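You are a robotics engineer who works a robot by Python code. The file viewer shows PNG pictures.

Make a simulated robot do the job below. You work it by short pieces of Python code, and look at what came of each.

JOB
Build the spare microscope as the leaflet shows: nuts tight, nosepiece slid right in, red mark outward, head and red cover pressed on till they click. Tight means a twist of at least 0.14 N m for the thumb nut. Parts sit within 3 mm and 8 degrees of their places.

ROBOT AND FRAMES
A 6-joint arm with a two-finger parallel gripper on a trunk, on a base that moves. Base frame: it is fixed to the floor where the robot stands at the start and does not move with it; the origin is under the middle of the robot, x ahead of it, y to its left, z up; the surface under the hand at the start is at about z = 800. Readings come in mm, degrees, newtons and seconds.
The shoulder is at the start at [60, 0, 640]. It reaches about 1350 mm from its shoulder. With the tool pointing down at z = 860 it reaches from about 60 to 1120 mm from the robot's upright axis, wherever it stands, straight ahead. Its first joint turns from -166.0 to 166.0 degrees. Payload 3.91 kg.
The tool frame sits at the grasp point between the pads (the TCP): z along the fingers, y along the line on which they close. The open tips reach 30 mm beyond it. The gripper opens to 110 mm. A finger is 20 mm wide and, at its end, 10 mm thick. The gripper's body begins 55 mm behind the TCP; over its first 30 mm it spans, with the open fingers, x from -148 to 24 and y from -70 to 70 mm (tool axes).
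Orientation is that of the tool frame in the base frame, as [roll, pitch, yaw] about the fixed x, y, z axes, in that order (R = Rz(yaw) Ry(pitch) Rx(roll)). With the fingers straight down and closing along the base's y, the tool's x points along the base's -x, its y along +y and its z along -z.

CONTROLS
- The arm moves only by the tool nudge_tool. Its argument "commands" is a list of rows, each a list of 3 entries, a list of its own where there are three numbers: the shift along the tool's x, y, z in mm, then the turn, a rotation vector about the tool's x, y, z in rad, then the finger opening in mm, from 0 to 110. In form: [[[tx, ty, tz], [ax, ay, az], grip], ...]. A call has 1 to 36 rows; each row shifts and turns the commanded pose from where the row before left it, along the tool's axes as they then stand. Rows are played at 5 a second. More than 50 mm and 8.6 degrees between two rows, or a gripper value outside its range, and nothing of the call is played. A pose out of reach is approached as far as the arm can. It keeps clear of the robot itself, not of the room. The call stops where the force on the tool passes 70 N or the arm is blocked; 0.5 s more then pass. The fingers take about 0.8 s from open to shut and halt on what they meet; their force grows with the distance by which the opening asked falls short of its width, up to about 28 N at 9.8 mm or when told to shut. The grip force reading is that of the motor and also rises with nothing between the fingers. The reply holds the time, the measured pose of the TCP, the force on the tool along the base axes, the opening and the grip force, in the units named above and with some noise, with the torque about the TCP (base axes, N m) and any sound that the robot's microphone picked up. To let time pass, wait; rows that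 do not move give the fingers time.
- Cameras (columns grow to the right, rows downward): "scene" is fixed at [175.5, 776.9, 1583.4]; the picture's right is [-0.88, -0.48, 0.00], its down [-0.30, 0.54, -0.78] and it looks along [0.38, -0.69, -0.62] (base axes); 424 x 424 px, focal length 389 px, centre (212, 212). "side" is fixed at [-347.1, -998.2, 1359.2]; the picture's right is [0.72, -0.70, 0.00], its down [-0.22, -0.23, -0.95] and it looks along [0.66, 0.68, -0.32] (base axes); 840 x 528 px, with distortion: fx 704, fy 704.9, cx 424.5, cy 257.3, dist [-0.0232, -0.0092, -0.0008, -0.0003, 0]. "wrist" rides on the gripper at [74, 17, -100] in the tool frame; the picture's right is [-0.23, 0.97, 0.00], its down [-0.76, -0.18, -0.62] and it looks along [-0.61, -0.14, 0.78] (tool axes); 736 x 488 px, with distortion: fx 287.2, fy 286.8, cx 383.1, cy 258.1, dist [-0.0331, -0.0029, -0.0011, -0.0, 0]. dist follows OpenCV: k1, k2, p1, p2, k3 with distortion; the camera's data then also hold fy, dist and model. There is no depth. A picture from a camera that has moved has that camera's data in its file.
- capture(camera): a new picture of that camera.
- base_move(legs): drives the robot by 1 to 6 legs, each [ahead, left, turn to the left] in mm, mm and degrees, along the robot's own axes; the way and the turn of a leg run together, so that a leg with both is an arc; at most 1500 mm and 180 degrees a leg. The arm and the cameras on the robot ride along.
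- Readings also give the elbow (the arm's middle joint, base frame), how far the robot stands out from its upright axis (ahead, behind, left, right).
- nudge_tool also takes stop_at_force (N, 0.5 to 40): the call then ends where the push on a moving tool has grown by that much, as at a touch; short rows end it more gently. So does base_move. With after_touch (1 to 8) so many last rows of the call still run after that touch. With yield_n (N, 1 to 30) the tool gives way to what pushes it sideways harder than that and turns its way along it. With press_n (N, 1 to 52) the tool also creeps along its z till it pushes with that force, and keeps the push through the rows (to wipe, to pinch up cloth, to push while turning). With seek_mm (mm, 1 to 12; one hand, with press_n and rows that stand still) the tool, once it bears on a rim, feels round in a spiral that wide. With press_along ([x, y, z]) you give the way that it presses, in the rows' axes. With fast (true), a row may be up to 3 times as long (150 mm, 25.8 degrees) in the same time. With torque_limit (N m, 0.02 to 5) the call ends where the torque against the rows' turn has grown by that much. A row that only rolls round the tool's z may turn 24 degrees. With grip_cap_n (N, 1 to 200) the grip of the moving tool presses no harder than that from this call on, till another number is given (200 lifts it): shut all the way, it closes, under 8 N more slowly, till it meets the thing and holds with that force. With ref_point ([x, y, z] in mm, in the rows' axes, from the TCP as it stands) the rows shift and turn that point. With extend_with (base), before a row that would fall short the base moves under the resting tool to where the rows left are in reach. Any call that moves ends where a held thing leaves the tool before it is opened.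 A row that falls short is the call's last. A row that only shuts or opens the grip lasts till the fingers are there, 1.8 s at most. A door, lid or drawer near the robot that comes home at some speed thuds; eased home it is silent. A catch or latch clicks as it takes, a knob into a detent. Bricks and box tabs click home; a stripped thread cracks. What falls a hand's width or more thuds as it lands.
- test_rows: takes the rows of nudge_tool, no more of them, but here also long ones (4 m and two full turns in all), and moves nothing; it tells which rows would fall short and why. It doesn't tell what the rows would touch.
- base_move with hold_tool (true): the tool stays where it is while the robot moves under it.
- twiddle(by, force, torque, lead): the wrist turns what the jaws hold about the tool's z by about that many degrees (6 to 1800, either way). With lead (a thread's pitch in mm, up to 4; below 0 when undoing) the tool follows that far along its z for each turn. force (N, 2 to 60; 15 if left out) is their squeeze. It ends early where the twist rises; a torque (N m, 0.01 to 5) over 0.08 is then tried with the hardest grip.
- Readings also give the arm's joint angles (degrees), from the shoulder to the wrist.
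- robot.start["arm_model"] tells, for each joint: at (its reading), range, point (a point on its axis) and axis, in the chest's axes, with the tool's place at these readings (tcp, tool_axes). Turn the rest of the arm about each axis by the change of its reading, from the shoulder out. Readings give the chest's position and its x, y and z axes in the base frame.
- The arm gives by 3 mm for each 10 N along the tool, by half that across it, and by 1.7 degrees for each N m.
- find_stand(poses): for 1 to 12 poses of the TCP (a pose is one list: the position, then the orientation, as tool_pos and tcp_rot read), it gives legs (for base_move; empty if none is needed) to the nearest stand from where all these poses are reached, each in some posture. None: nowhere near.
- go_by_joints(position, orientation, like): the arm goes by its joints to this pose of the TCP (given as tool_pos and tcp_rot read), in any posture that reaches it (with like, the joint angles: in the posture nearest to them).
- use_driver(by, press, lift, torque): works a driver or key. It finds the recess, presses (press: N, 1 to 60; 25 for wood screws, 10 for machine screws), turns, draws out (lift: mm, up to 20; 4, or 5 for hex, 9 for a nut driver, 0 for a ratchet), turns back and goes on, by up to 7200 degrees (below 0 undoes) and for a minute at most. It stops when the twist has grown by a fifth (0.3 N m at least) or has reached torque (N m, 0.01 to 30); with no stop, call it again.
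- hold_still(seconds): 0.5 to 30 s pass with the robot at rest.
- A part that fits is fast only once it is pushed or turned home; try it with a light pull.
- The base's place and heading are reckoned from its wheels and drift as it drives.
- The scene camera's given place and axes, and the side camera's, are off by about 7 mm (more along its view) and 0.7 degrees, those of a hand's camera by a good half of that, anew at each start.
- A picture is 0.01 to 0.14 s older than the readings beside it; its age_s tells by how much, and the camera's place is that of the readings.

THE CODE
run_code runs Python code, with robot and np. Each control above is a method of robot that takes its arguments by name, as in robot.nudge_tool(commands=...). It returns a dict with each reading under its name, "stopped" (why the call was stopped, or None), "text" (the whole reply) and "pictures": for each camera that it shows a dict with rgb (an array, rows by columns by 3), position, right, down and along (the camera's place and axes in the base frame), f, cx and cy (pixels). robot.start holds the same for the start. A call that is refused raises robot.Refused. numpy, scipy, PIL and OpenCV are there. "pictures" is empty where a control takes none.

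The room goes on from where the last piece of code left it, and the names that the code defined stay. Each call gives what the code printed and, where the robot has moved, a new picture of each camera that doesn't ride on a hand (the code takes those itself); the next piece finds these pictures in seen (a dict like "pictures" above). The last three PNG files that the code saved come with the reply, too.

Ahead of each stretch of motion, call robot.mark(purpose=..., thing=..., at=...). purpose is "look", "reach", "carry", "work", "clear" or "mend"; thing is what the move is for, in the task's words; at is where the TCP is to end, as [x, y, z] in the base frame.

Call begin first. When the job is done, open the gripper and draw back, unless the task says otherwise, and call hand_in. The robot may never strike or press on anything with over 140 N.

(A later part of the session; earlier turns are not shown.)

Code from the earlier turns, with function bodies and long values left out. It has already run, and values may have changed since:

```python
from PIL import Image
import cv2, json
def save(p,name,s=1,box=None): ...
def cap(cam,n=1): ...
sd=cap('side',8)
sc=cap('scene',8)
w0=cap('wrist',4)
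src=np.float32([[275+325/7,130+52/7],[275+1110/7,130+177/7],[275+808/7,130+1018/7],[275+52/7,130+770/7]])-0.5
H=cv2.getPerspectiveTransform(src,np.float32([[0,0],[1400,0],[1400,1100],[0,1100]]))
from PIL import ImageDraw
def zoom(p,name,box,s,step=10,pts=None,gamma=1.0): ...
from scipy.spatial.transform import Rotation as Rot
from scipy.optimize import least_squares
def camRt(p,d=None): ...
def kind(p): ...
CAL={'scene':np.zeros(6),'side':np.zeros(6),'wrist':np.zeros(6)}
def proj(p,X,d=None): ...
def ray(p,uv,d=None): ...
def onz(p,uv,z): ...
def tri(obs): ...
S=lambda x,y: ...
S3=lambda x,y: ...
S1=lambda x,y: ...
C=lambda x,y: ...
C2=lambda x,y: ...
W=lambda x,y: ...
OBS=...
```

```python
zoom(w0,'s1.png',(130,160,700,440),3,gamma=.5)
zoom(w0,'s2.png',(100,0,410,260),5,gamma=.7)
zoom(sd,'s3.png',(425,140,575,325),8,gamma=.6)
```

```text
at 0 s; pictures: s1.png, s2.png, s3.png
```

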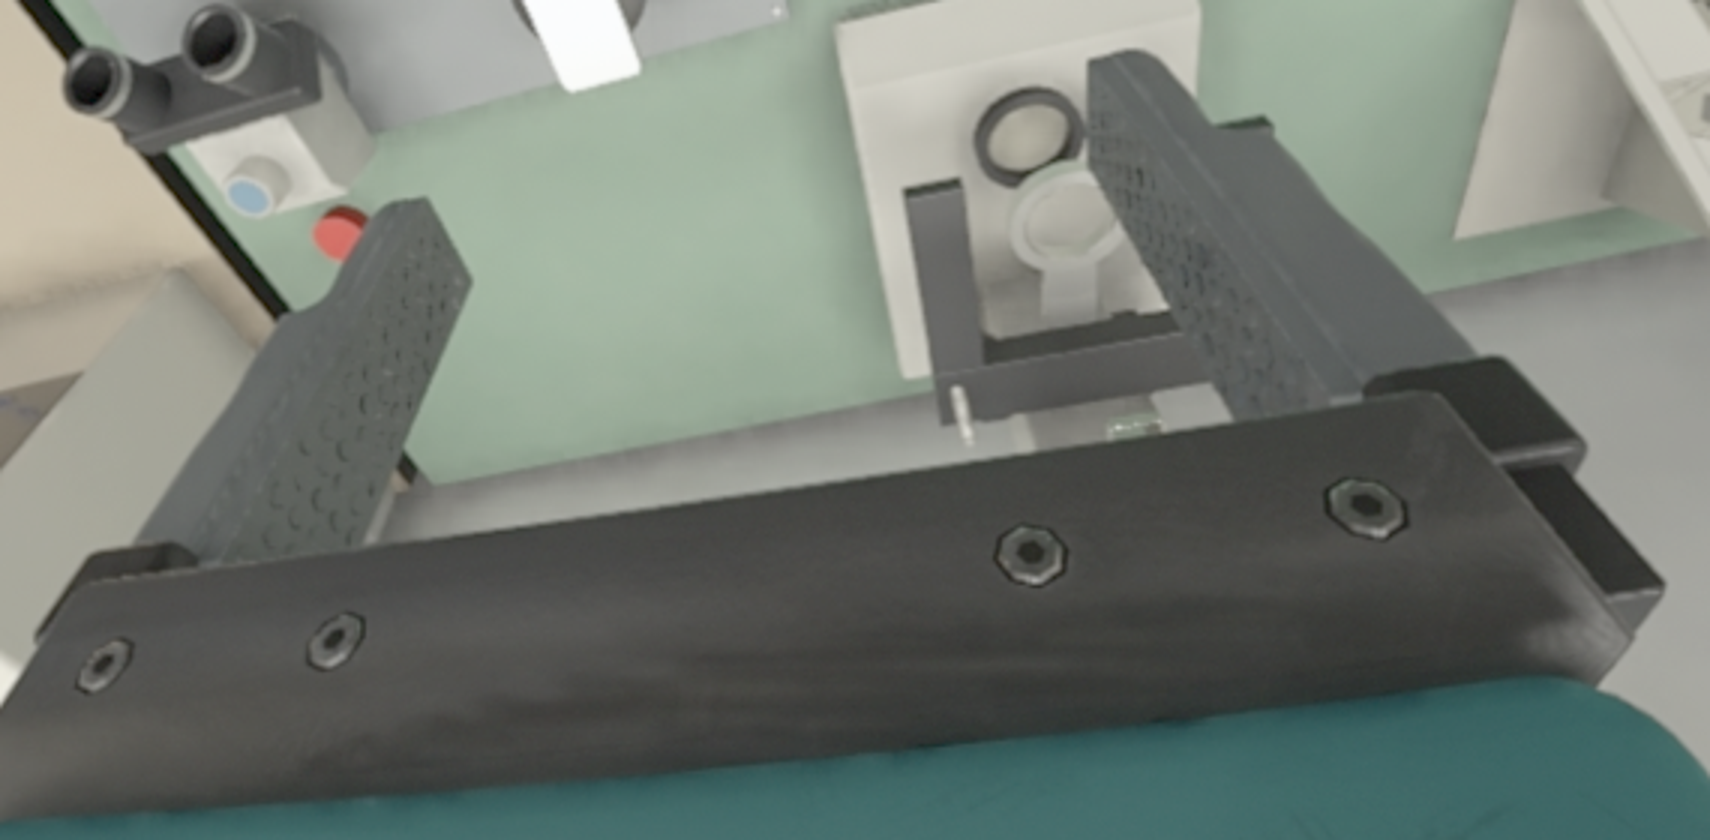

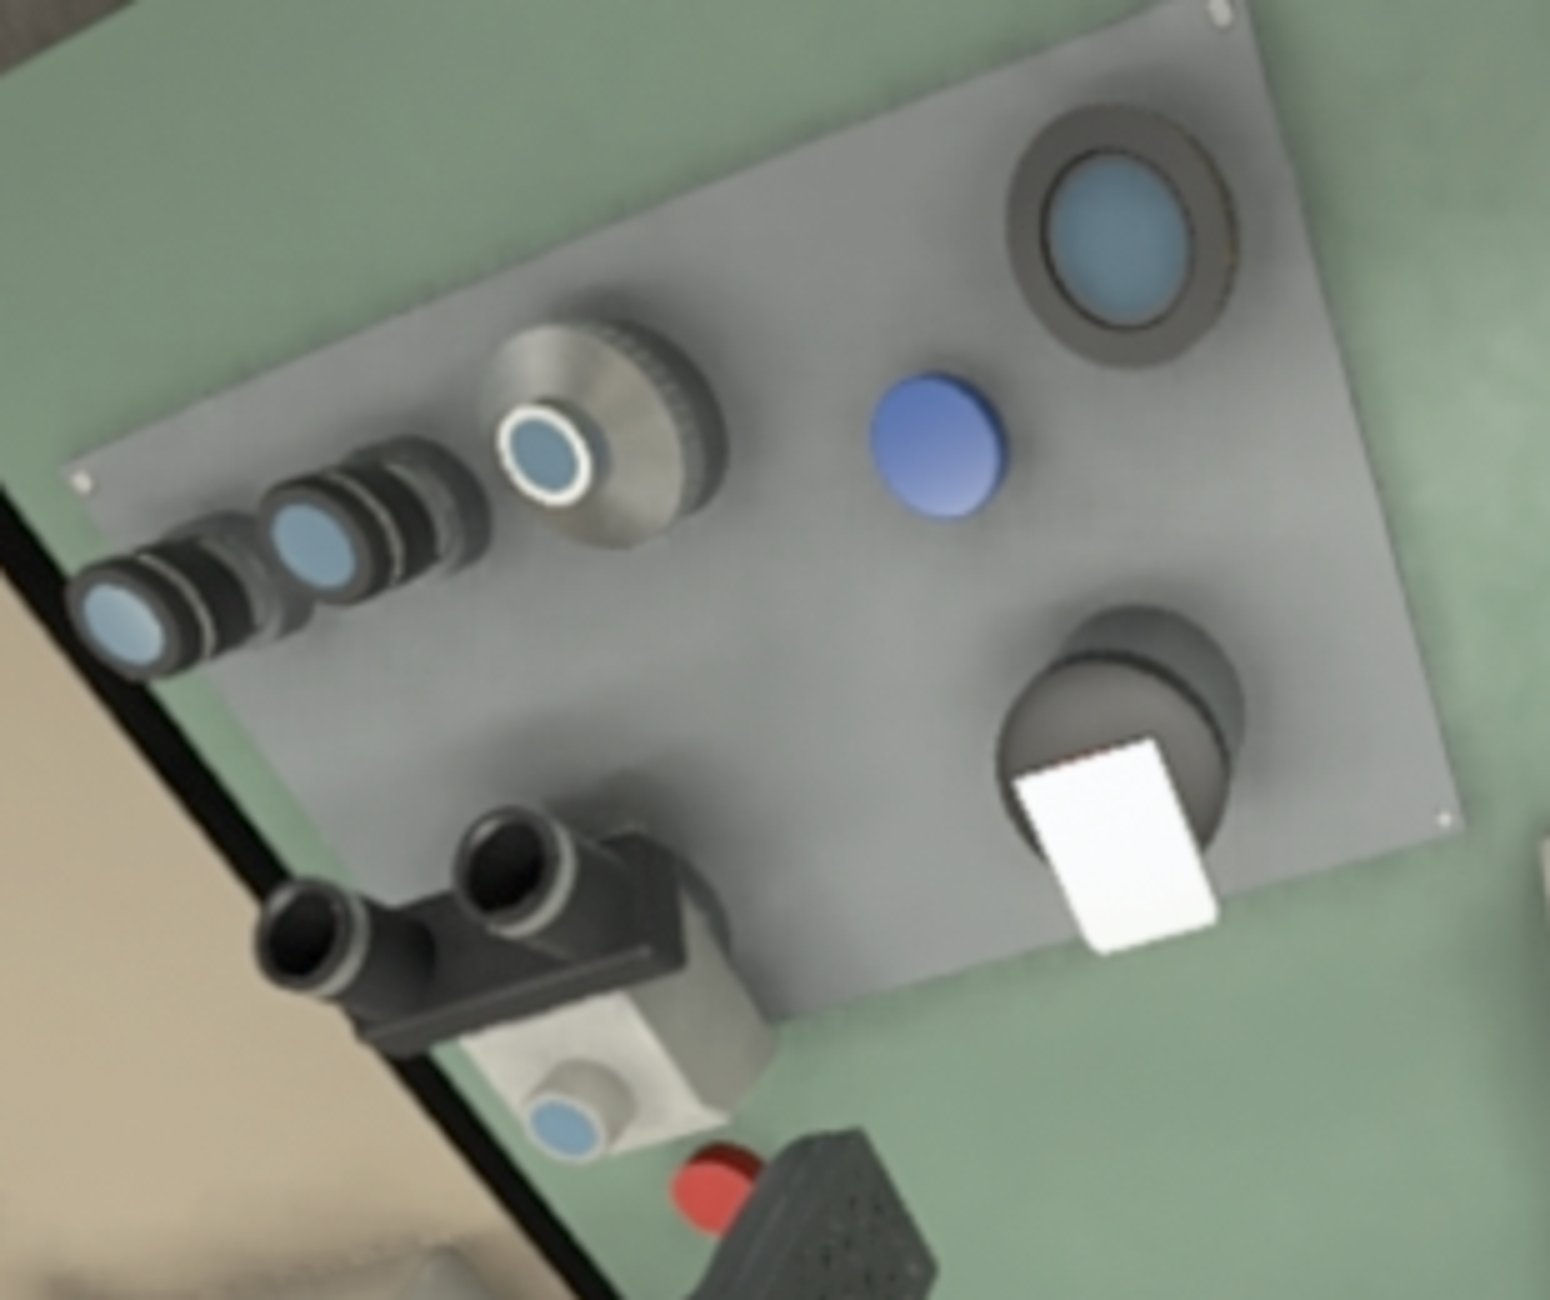

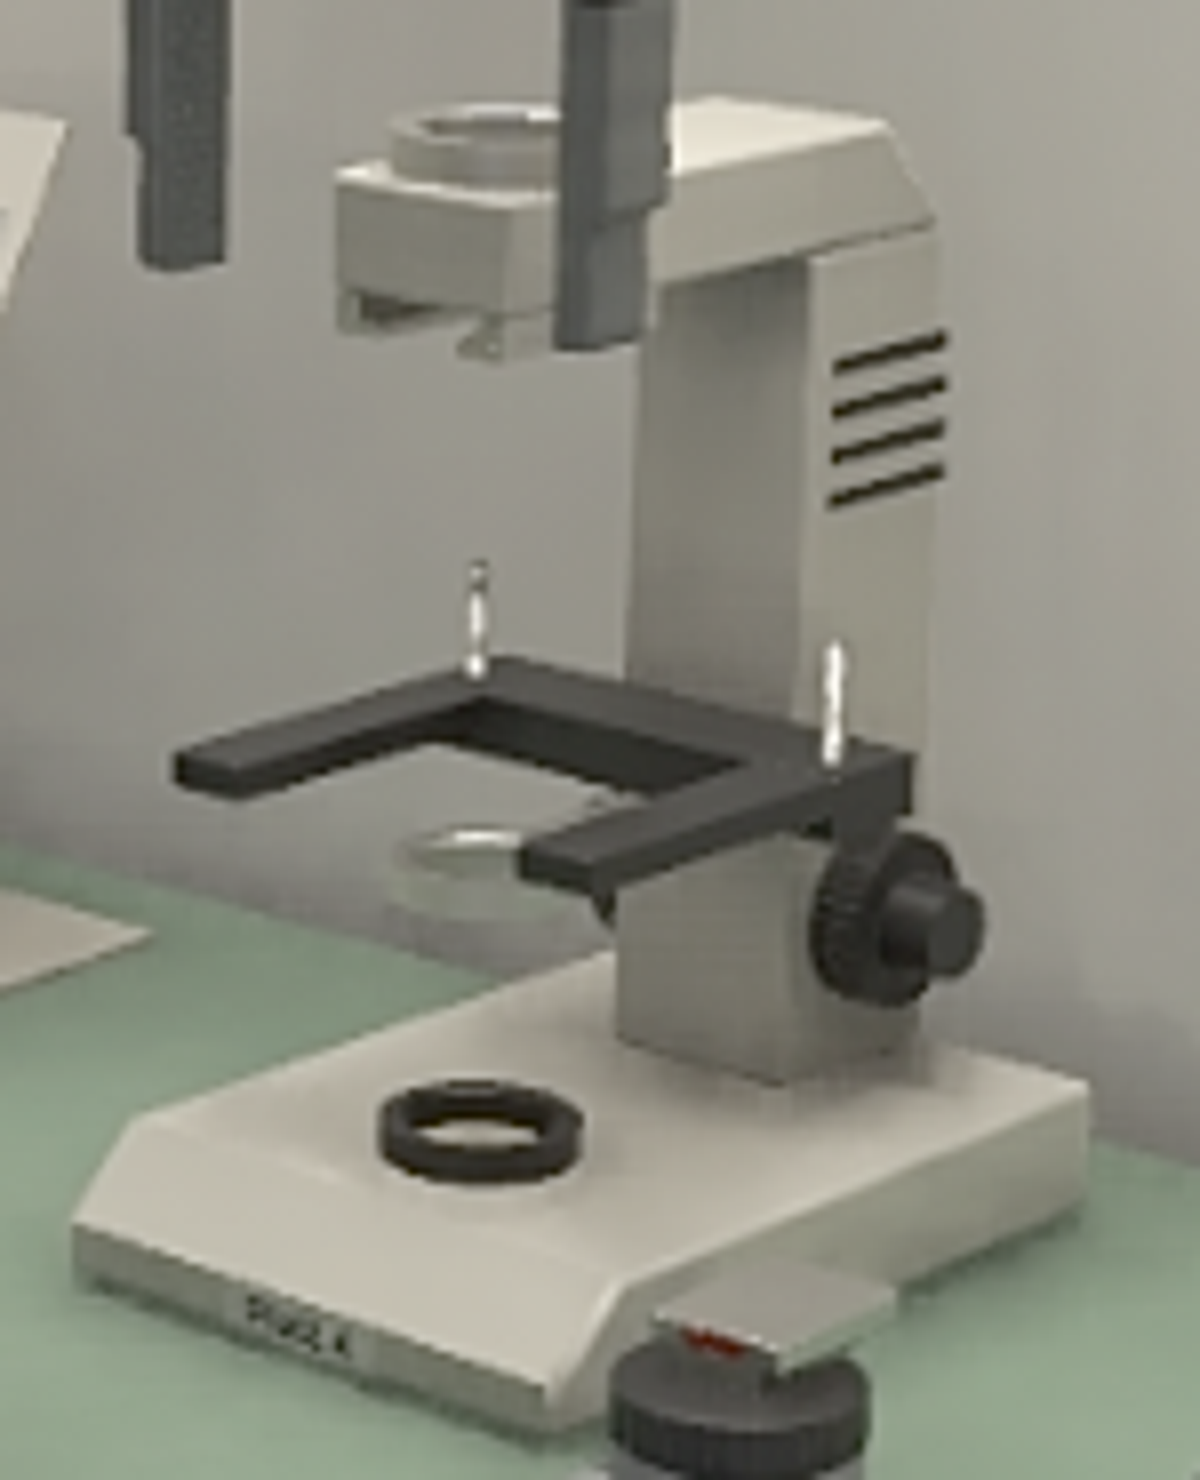

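```python
def mkT(R,p):
    T=np.eye(4);T[:3,:3]=R;T[:3,3]=p;return T
def Tof(r): return mkT(Rot.from_euler('xyz',r['tcp_rot'],degrees=True).as_matrix(),r['tool_pos'])
def ap(T,X): return np.asarray(X,float)@T[:3,:3].T+T[:3,3]
inv=np.linalg.inv
T0=Tof(robot.start)
R_,t_=camRt(w0); print(inv(T0)@mkT(R_,t_))
for i in range(3):
    r=robot.capture(camera='wrist'); print(r.keys(), r['pictures']['wrist']['position'], r['pictures']['wrist']['along']*100)
W3=lambda x,y:(w0,np.array([130+x/3,160+y/3]))
W5=lambda x,y:(w0,np.array([100+x/5,y/5]))
S8=lambda x,y:(sd,np.array([425+x/8,140+y/8]))
KN=[(W3(428,198),[10,-55,30]),(W3(472,281),[-10,-55,30]),(W3(1088,61),[10,55,30]),(W3(1088,163),[-10,55,30]),
    (S8(170,271),[10,55,30]),(S8(227,261),[-10,55,30]),(S8(585,352),[10,-65,30]),(S8(643,341),[-10,-65,30]),
    (C2(452,1033),[-10,65,30]),(C2(500,1043),[10,65,30])]
for (p,uv),X in KN: print(kind(p),proj(p,ap(T0,X))-uv)
OBS['npFL']=[S8(652,1318),W5(1153,738),C(765,443)]
OBS['npFR']=[S8(778,1357),W5(1016,780),C(783,412)]
OBS['npBR']=[S8(897,1290),W5(1099,955),C(709,398)]
OBS['npBL']=[W5(1219,921),C(686,425)]
keys=list(OBS)
def ba():
    X0=np.array([tri(OBS[k])[0] for k in keys])
    def f(x):
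        cal={'scene':x[:6],'side':x[6:12],'wrist':x[12:18]}; X=dict(zip(keys,x[18:].reshape(-1,3)))
        res=[]
        for k in keys:
            for p,uv in OBS[k]: res+=list((proj(p,X[k],cal[kind(p)])-uv)/0.4)
        for (p,uv),Y in KN: res+=list((proj(p,ap(T0,Y),cal[kind(p)])-uv)/(0.8 if kind(p)=='wrist' else .4))
        for c,s in(('scene',1),('side',1),('wrist',.6)):
            res+=list(cal[c][:3]/(6*s))+list(cal[c][3:]/(np.radians(.5)*s))
        for g in (['scr1','scr2','scr3'],['scr5','scr6','scr7'],['nut1','nut2'],['sthR','sthL','stc','stFL','stFR'],['studLb','studRb','forkRo','forkLo'],['eye1','eye2'],['npFL','npFR','npBR','npBL']):
            z=np.array([X[k][2] for k in g]); res+=list((z-z.mean())/.3)
        for g in (['bring','cring','hring'],):
            z=np.array([X[k][:2] for k in g]); res+=list(((z-z.mean(0))/.5).ravel())
        return np.array(res)
    r=least_squares(f,np.r_[CAL['scene'],CAL['side'],CAL['wrist'],X0.ravel()],loss='soft_l1',x_scale='jac')
    return r
r=ba()
CAL.update({'scene':r.x[:6],'side':r.x[6:12],'wrist':r.x[12:18]})
for c in CAL: print(c,CAL[c][:3],np.degrees(CAL[c][3:]))
for k,o in OBS.items():
    X,f=tri(o); print(k,X,f)
for (p,uv),X in KN: print(kind(p),proj(p,ap(T0,X))-uv)
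```

```text
[[  -0.23   -0.76   -0.61   70.43]
 [   0.97   -0.18   -0.14   18.78]
 [  -0.     -0.62    0.78 -101.3 ]
 [   0.      0.      0.      1.  ]]
dict_keys(['stopped', 'text', 'taken', 'pictures']) [ 490.8 -172.  1235.5] [ 60.81 -14.14 -78.11]
dict_keys(['stopped', 'text', 'taken', 'pictures']) [ 490.8 -172.  1235.5] [ 60.81 -14.14 -78.11]
dict_keys(['stopped', 'text', 'taken', 'pictures']) [ 490.8 -172.  1235.5] [ 60.81 -14.14 -78.11]
wrist [ -0.85 -11.7 ]
wrist [ 0.63 -9.27]
wrist [ -5.83 -12.24]
wrist [-5.46 -9.25]
side [ 0.85 -1.35]
side [ 1.41 -1.66]
side [ 0.44 -1.08]
side [ 0.82 -1.48]
scene [-1.55 -1.63]
scene [-0.9  -1.29]
scene [ 1.33 -0.27  5.17] [ 0.22 -0.16 -0.41]
side [-2.79  0.42  5.95] [0.16 0.2  0.24]
wrist [-1.49 -6.28  2.16] [-0.23  0.   -0.11]
scr1 [ 450.54 -208.95  806.14] [ 0.69  0.29 -0.25 -0.68  0.36 -0.41]
scr2 [ 464.96 -536.43  805.38] [-0.19  0.1  -0.08  0.18]
scr3 [ 645.2  -200.56  803.12] [-0.72 -0.36 -0.14 -0.31]
coll [ 485.52 -240.3   836.89] [-0.36  0.16  0.07 -0.29 -0.04  0.17]
blue [ 516.17 -303.6   819.3 ] [ 0.24 -0.05  0.09 -0.04  0.12 -0.13]
cond [ 492.31 -380.81  855.69] [ 0.23 -0.06 -0.   -0.1   0.1  -0.16]
eye1 [ 495.03 -446.1   857.93] [-0.01  0.05 -0.08 -0.19  0.02 -0.03]
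eye2 [ 498.37 -505.81  857.83] [-0.08  0.07 -0.24 -0.06 -0.07  0.02]
port [ 641.48 -454.5   890.93] [-0.1   0.12  0.59  0.08  0.09  0.28]
red [ 715.88 -482.95  811.95] [-0.17  0.18  0.61  0.18  0.08  0.46]
tube1 [ 572.01 -425.22  887.2 ] [ 0.03 -0.    0.2  -0.07  0.07  0.  ]
tube2 [ 576.12 -489.7   886.54] [-0.04  0.02 -0.07  0.04 -0.04  0.03]
studLt [787.41 -27.46 974.67] [ 0.06 -0.1   0.05  0.15]
studLb [787.36 -27.69 943.16] [ 0.03 -0.05  0.03  0.08]
studRt [ 788.58 -147.83  973.94] [ 0.13  0.23  0.26 -0.19  0.19  0.05]
studRb [ 788.58 -147.97  943.37] [0.03 0.03 0.31 0.33 0.06 0.2 ]
bring [720.31 -88.61 847.25] [-0.46  0.29  0.65  0.29  0.01  0.65]
nut1 [463.17 -73.53 814.03] [ 0.01 -0.01  0.02  0.03]
nut2 [415.39  97.59 813.96] [-0.14  0.1  -0.13 -0.19]
sthR [543.59 162.75 833.79] [ 0.12 -0.1   0.02  0.12 -0.01 -0.03]
sthL [537.68 282.75 834.34] [ 0.08 -0.07  0.06  0.09]
stc [474.6  220.01 834.4 ] [-0.06  0.05 -0.05 -0.07]
barR [588.07 164.89 830.22] [ 0.05  0.12 -0.07 -0.11  0.04 -0.03]
barL [582.57 284.25 831.03] [-0.11  0.1  -0.08 -0.13]
scr5 [401.77 300.09 802.  ] [ 0.06 -0.04  0.04  0.05]
scr6 [408.98 133.53 803.54] [-0.02  0.01 -0.02 -0.02]
scr7 [619.04 142.19 801.81] [ 0.17 -0.47 -0.15  0.33 -0.17 -0.18]
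stFL [411.26 289.88 834.23] [ 0.18 -0.12  0.13  0.18]
stFR [418.06 142.69 833.92] [ 0.05 -0.04  0.05  0.07]
hring [ 721.68  -89.12 1108.98] [-0.02  0.04 -0.02 -0.06]
cring [720.44 -90.02 921.24] [-0.05  0.06 -0.04 -0.11]
baseFR [ 654.3  -171.66  814.12] [ 0.88 -0.36  0.05  0.25  0.28 -0.53]
baseFL [653.73  -5.94 813.24] [ 0.08 -0.06  0.12  0.14  0.02  0.02]
baseTR [ 679.69 -170.13  832.85] [-0.72 -0.52 -0.89  0.92 -0.89  0.16]
baseTL [675.65  -5.28 836.52] [-1.19  0.62  0.21 -0.54 -0.13  0.67]
armTL [ 689.83  -60.65 1097.94] [-0.16  0.3  -0.12 -0.45]
armTR [ 689.83 -118.72 1096.73] [ 0.09 -0.18  0.07  0.29]
forkRo [ 676.21 -157.69  942.16] [-1.    0.69  0.81  0.24 -0.09  0.94]
forkLo [676.75 -19.66 941.65] [-0.14 -0.21 -0.47 -0.17 -0.17 -0.19]
npFL [ 581.24 -259.52  880.4 ] [-0.01 -0.29 -0.28 -0.11 -0.62  0.56]
npFR [ 582.93 -294.83  880.97] [ 0.49 -0.38  0.09 -0.2   0.2   0.57]
npBR [ 630.51 -291.24  881.8 ] [ 0.32 -0.11  0.05 -0.48 -0.6  -0.45]
npBL [ 629.05 -257.98  881.52] [-0.1  -0.22 -0.58 -0.29]
wrist [ 0.35 -1.57]
wrist [1.98 0.46]
wrist [-0.66 -1.21]
wrist [-0.85  1.41]
side [-0.24 -0.04]
side [ 0.32 -0.37]
side [-0.27  0.04]
side [ 0.11 -0.39]
scene [-0.2  -0.14]
scene [0.47 0.26]
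at 0 s; pictures: none, as the robot has not moved
```

```python
def symfit(a,b):
    f=lambda x:np.r_[proj(a[0],ap(T0,[x[0],x[1],x[2]]))-a[1],proj(b[0],ap(T0,[x[0],-x[1],x[2]]))-b[1]]
    r=least_squares(f,[-100,40,-100]); return r.x,r.fun
for a,b in [((205,483),(750,540)),((285,520),(678,570)),((220,705),(672,762)),((143,662),(750,720)),((345,460),(622,492))]:
    print(symfit(C2(*a),S1(*b)))
def boxedges(lo,hi,T=np.eye(4)):
    c=np.array([[x,y,z] for x in(lo[0],hi[0]) for y in (lo[1],hi[1]) for z in (lo[2],hi[2])],float); c=ap(T,c)
    return [np.linspace(c[i],c[j],8) for i in range(8) for j in range(i+1,8) if bin(i^j).count('1')==1]
def circ(c,r,T=np.eye(4),n=60):
    a=np.linspace(0,2*np.pi,n); return ap(T,np.asarray(c,float)+np.c_[r*np.cos(a),r*np.sin(a),0*a])
def over(p,name,box,s,lines=(),gamma=.7,ret=False):
    a=(255*(p['rgb']/255.)**gamma).astype(np.uint8)
    im=Image.fromarray(a).crop(box); im=im.resize((int(im.width*s),int(im.height*s)),Image.BICUBIC)
    d=ImageDraw.Draw(im)
    for L in lines:
        uv=(proj(p,L)-box[:2])*s
        d.line([tuple(q) for q in uv],fill=(255,0,255),width=1)
    if ret: return im
    im.save(name)
L=boxedges([-24,-62,-75],[24,62,-55],T0)+boxedges([-26,-64,-105],[26,64,-75],T0)+boxedges([-10,55,-55],[10,70,30],T0)+boxedges([-10,-70,-55],[10,-55,30],T0)
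L+=[circ([0,0,-112],32,T0),circ([0,0,-135],35,T0)]+boxedges([62,0,-125],[100,36,-88],T0)+boxedges([-148,-45,-130],[-85,45,-65],T0)
over(sd,'s1.png',(410,0,570,200),6,L); over(sc,'s2.png',(190,0,320,140),8,L)
```

```text
(array([-135.95,   21.38, -114.94]), array([-1.38,  2.73, -1.02, -1.85]))
(array([-106.2 ,   18.31, -107.48]), array([-1.2 ,  2.37, -0.88, -1.6 ]))
(array([-134.83,   -0.15,  -42.72]), array([ 0.57, -1.15,  0.42,  0.74]))
(array([-163.08,    7.15,  -54.08]), array([ 0.34, -0.69,  0.26,  0.45]))
(array([ -86.6 ,   12.49, -129.95]), array([-0.93,  1.84, -0.68, -1.26]))
at 0 s; pictures: s1.png, s2.png
```

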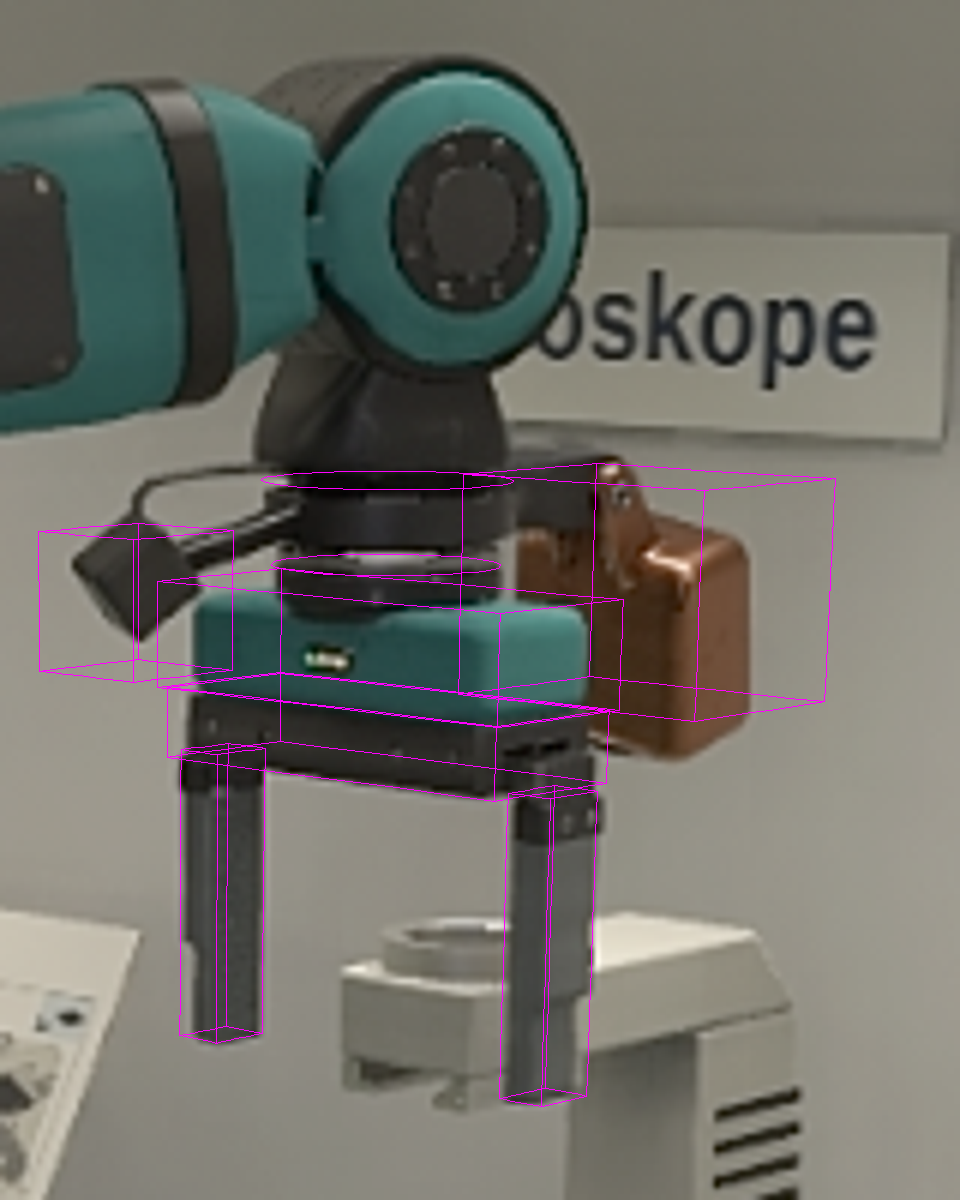

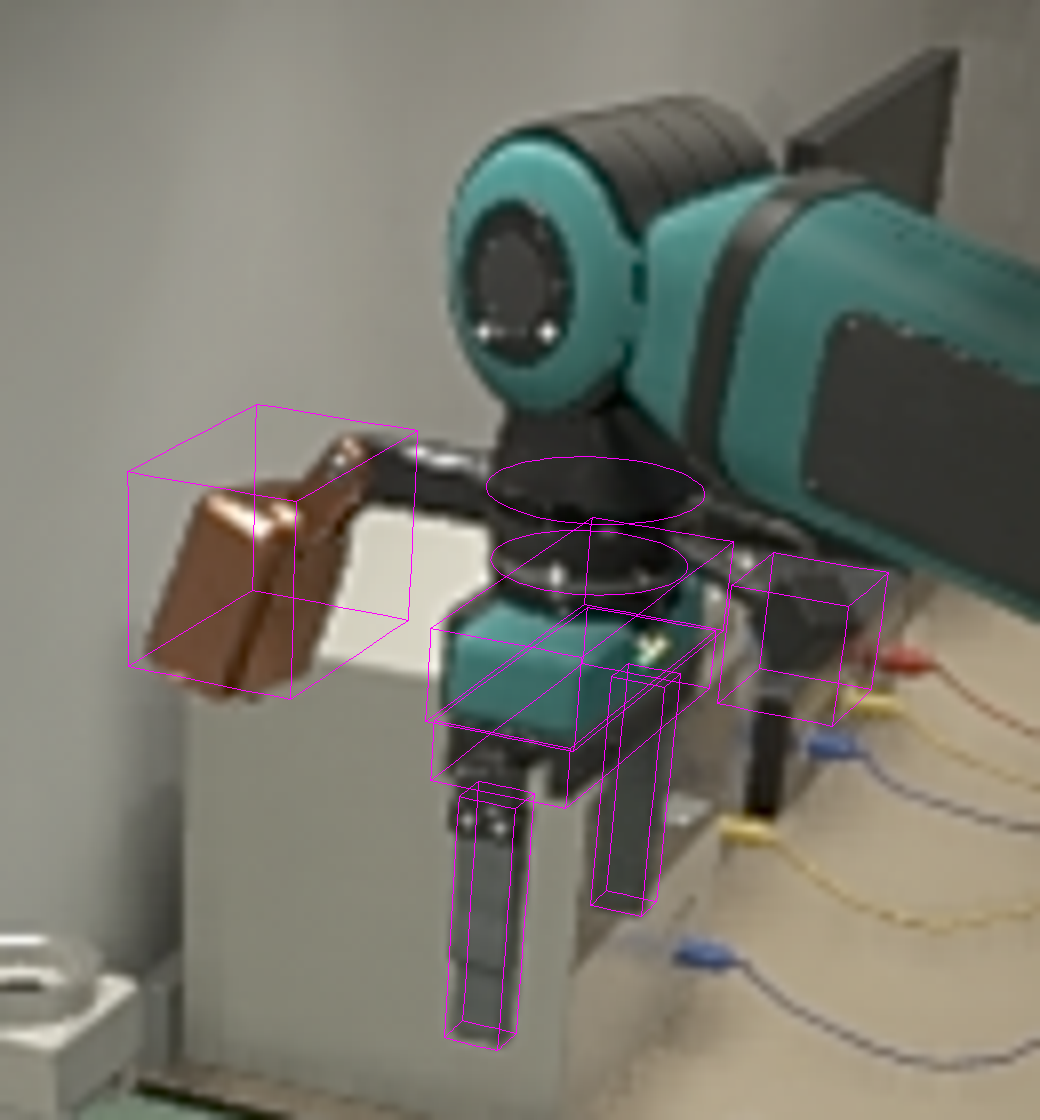

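```python
def Rz(d): return Rot.from_euler('z',d,degrees=True).as_matrix()
def Ry(d): return Rot.from_euler('y',d,degrees=True).as_matrix()
def Rx(d): return Rot.from_euler('x',d,degrees=True).as_matrix()
TM=mkT(Rz(0.3),[720.5,-88.8,800])   # microscope frame: origin on optical axis at table
I4=np.eye(4)
def stand_model():
    return {
 'base':('b',[-44,-83,0],[140,83,36],TM),'base2':('b',[-66,-83,0],[-44,83,14],TM),
 'base3':('b',[0,-83,-15],[31,83,0],TM@mkT(Ry(-45),[-66,0,14])),
 'col':('b',[86,-30,36],[132,30,268],TM),'arm':('b',[-31,-30,268],[125,30,297],TM),
 'railL':('b',[-31,13,256],[30,30,268],TM),'railR':('b',[-31,-30,256],[30,-13,268],TM),
 'forkL':('b',[-44,48,134],[86,70,142],TM),'forkR':('b',[-44,-70,134],[86,-48,142],TM),'forkB':('b',[56,-70,126],[86,70,142],TM),
 'cring':('c',[0,0,111],24,10,TM),'carm':('b',[22,-10,111],[86,10,121],TM),
 'bring':('c',[0,0,36],23,10,TM),'hring':('c',[0,0,297],24,11,TM),
 'studL':('c',[67,60,142],3,32,TM),'studR':('c',[67,-60,142],3,32,TM),
 'knob':('c',[0,0,-48],23,96,TM@mkT(Rx(90),[106,0,85])),'knob2':('c',[0,0,-66],12,132,TM@mkT(Rx(90),[106,0,85])),
 }
def edges(M):
    L=[]
    for k,v in M.items():
        if v[0]=='b': L+=boxedges(v[1],v[2],v[3])
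        else: L+=[circ(v[1],v[2],v[4]),circ(np.array(v[1])+[0,0,v[3]],v[2],v[4])]
    return L
TB=mkT(Ry(-20),[-123,0,-85])
L=edges(stand_model())+boxedges([-17,-34,-31],[17,34,31],T0@TB)
over(sd,'s1.png',(425,70,575,325),6,L); over(sc,'s2.png',(130,50,250,235),8,L); over(w0,'s3.png',(390,130,580,320),6,L[:-12])
```

```text
at 0 s; pictures: s1.png, s2.png, s3.png
```

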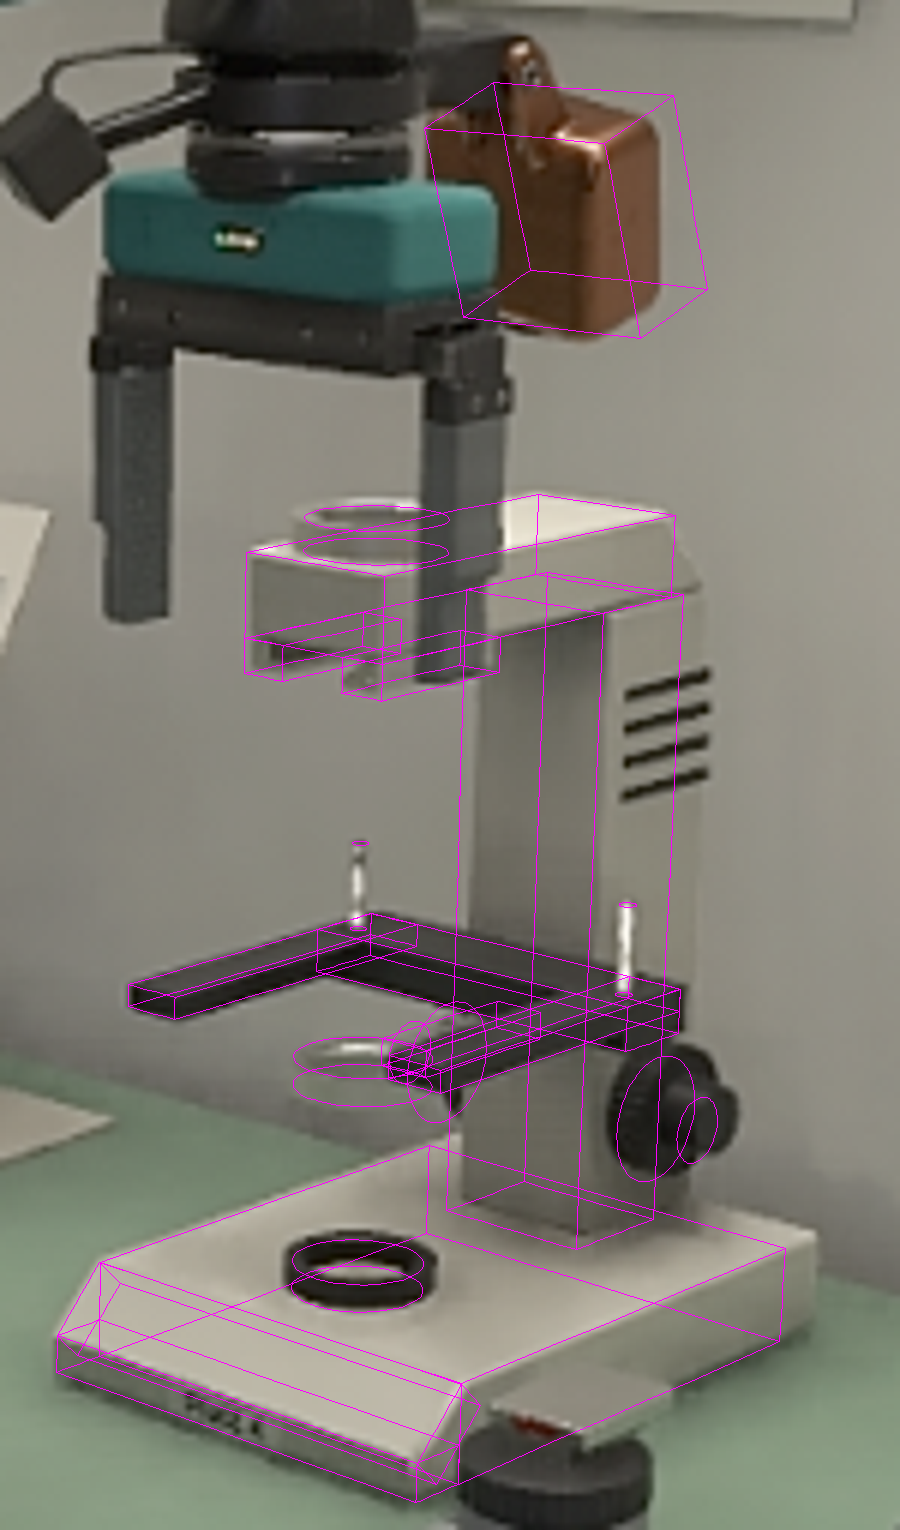

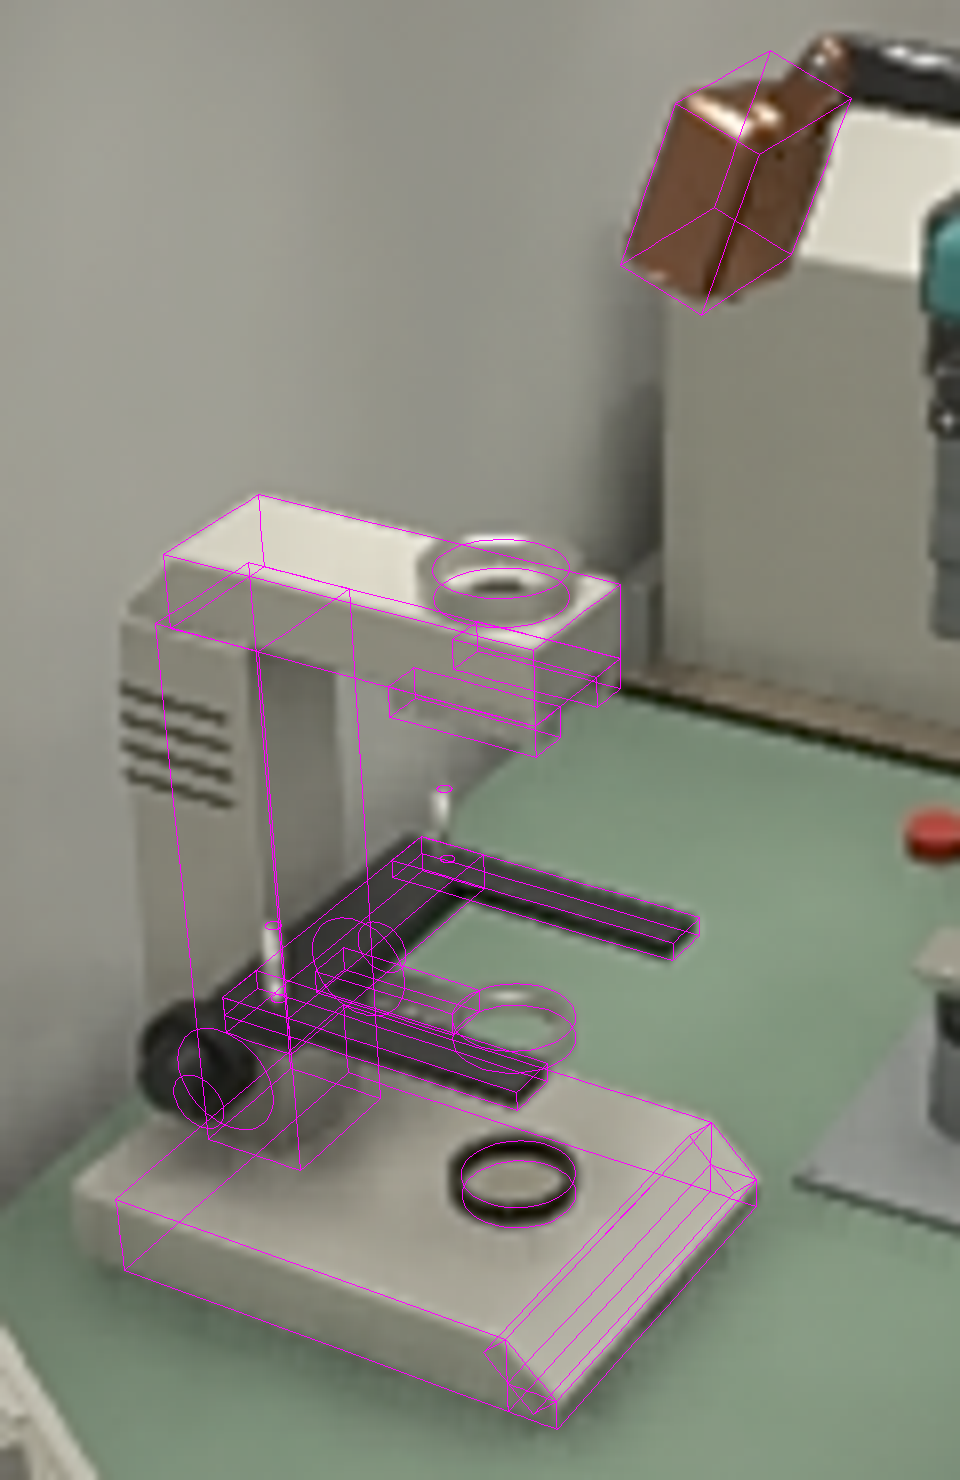

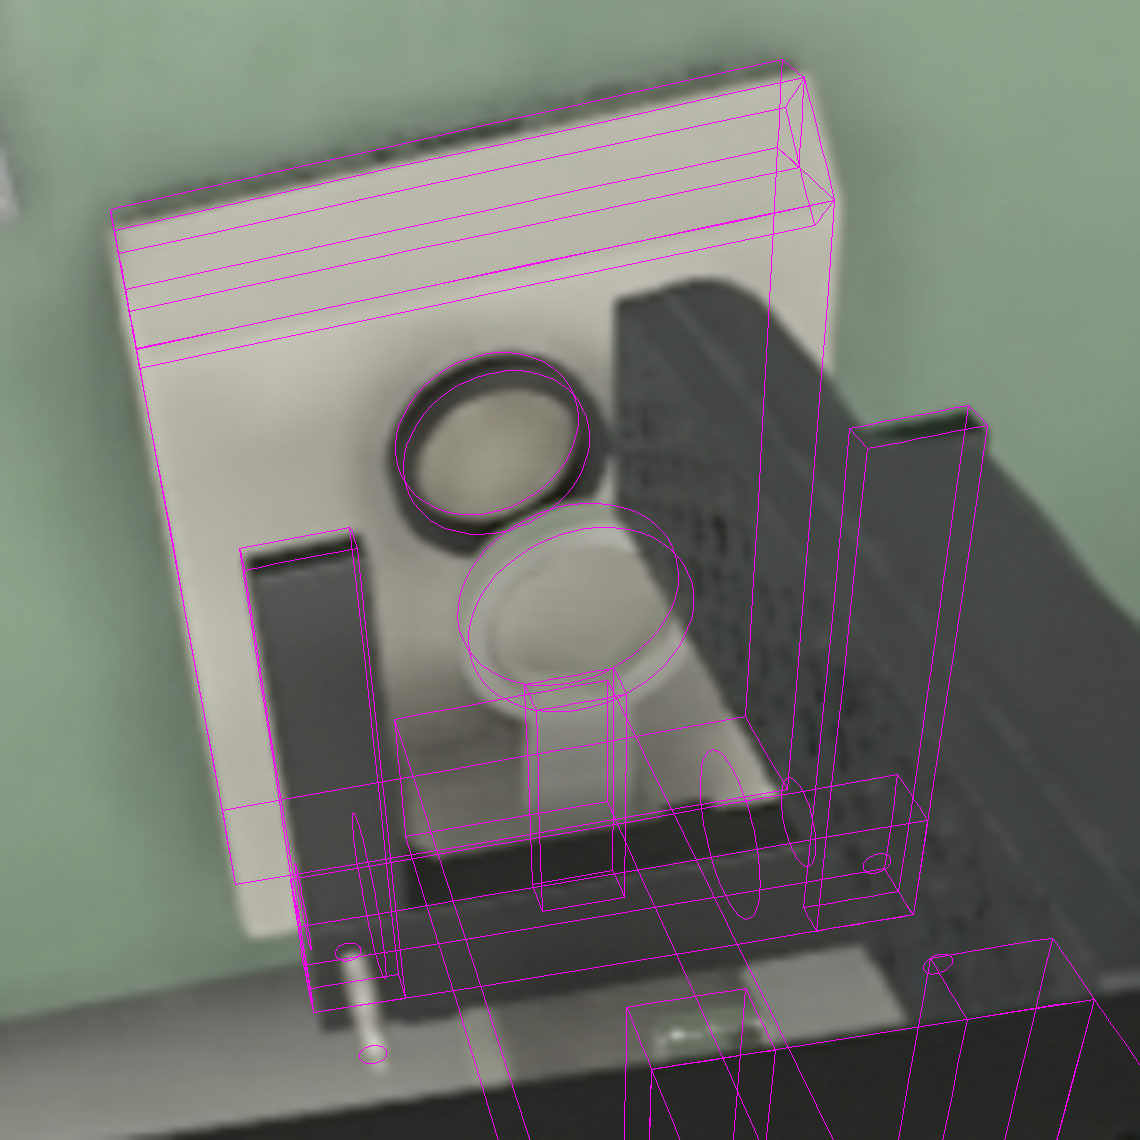

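```python
def stand_model():
    return {
 'base':('b',[-44,-83,0],[160,83,36],TM),'base2':('b',[-66,-83,0],[-44,83,14],TM),
 'base3':('b',[0,-83,-15],[31,83,0],TM@mkT(Ry(-45),[-66,0,14])),
 'col':('b',[89,-29,36],[146,29,280],TM),'arm':('b',[-31,-30,268],[135,30,297],TM),
 'railL':('b',[-31,13,256],[30,30,268],TM),'railR':('b',[-31,-30,256],[30,-13,268],TM),
 'forkL':('b',[-44,47,134],[88,70,142],TM),'forkR':('b',[-44,-70,134],[88,-47,142],TM),'forkB':('b',[56,-70,126],[88,70,142],TM),
 'cring':('c',[0,0,109],26,12,TM),'carm':('b',[22,-12,109],[88,12,121],TM),
 'bring':('c',[0,0,36],26,10,TM),'hring':('c',[0,0,297],28,11,TM),
 'studL':('c',[67,60,142],3,32,TM),'studR':('c',[67,-60,142],3,32,TM),
 'knob':('c',[0,0,-48],26,96,TM@mkT(Rx(90),[117,0,88])),'knob2':('c',[0,0,-66],13,132,TM@mkT(Rx(90),[117,0,88])),
 }
TT=mkT(Rz(2.6),[450.5,-209,800])  # tray frame
TS=mkT(Rz(2.7),[474.6,220,800])   # stage on its rack
TH=mkT(Rz(3),[635,-454.5,800])
TN=mkT(Rz(2.6),[598,-276,800])
PARTS={
 'tray':('b',[-6,-334,0],[201,6,4],TT),
 'collH':('c',[485.5,-240.3,803],25,10,I4),'coll':('c',[485.5,-240.3,813],25.5,24,I4),
 'blue':('c',[516.2,-303.6,804],16,15,I4),
 'condH':('c',[492.3,-380.8,803],24,17,I4),'cond':('c',[492.3,-380.8,820],24.5,14,I4),'cond2':('c',[492.3,-380.8,834],10,22,I4),
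 'eye1H':('c',[495,-446.1,803],16.5,18,I4),'eye1':('c',[495,-446.1,826],15,32,I4),
 'eye2H':('c',[498.4,-505.8,803],16.5,18,I4),'eye2':('c',[498.4,-505.8,826],15,32,I4),
 'red':('c',[715.9,-483,800],16,12,I4),
 'noseH':('c',[0,0,3],29,48,TN),'nose':('c',[0,0,51],30,14,TN),'nose2':('b',[-16,-18,76],[32,18,81],TN),
 'head':('b',[-30,-30,20],[35,30,72],TH),'head2':('b',[-72,-50,35],[-10,50,100],TH),'head3':('c',[6,0,72],13,19,TH),'headH':('c',[0,0,3],28,17,TH),
 'nut1':('c',[463.2,-73.5,800],11,15,I4),'nut2':('c',[415.4,97.6,800],11,15,I4),
 'rack':('b',[-75,-89,0],[147,89,3],TS),'rail1':('b',[-55,-43,0],[130,-37,24],TS),'rail2':('b',[-55,37,0],[130,43,24],TS),
 'stage':('b',[-60,-74,24],[80,74,34],TS),'bar':('b',[100,-72,24],[122,72,31],TS),
}
L=edges(PARTS)
over(sd,'s1.png',(425,295,675,435),6,L); over(sd,'s2.png',(240,245,410,345),8,L); over(sc,'s3.png',(140,130,320,350),6,L)
for uv in [(178,272),(590,463),(727,338)]: print(onz(sd,uv,800))
print(onz(w0,(122/2,77/2),800),onz(w0,(548/2,643/2),800), onz(sc,(130+718/6,350),800))
print('leaflet',tri([(sd,np.array([275+808/7,130+1018/7])),(sc,np.array([948/6,155+630/6]))]),tri([(sd,np.array([275+1110/7,130+177/7])),(sc,np.array([598/6,155+70/6]))]),tri([(sd,np.array([275+52/7,130+770/7])),(sc,np.array([265/6,155+1418/6]))]),onz(sd,(275+1187/7,130+886/7),800))
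print('scanner',onz(sd,(722,384),800),onz(sc,(130+780/6,100+250/6),800),onz(sc,(130+497/6,100+195/6),800),tri([(sd,np.array([741,244.])),C2(440,680)]))
```

```text
[343.05 546.55 800.  ]
[ 377.37 -572.69  800.  ]
[ 899.21 -535.06  800.  ]
[ 388.43 -565.52  800.  ] [ 954.04 -545.53  800.  ] [342.65 297.89 800.  ]
leaflet (array([685.25, 169.13, 800.86]), array([ 0.14, -0.15,  0.11,  0.21])) (array([ 834.59,  175.41, 1063.64]), array([ 0.15, -0.26,  0.09,  0.3 ])) (array([668.09, 590.84, 800.73]), array([ 0.15, -0.12,  0.08,  0.12])) [877.17 178.48 800.  ]
scanner [ 717.34 -604.76  800.  ] [ 721.67 -620.05  800.  ] [ 936.91 -595.22  800.  ] (array([ 781.85, -579.78, 1023.37]), array([ 0.98, -2.16,  1.13,  5.45]))
at 0 s; pictures: s1.png, s2.png, s3.png
```

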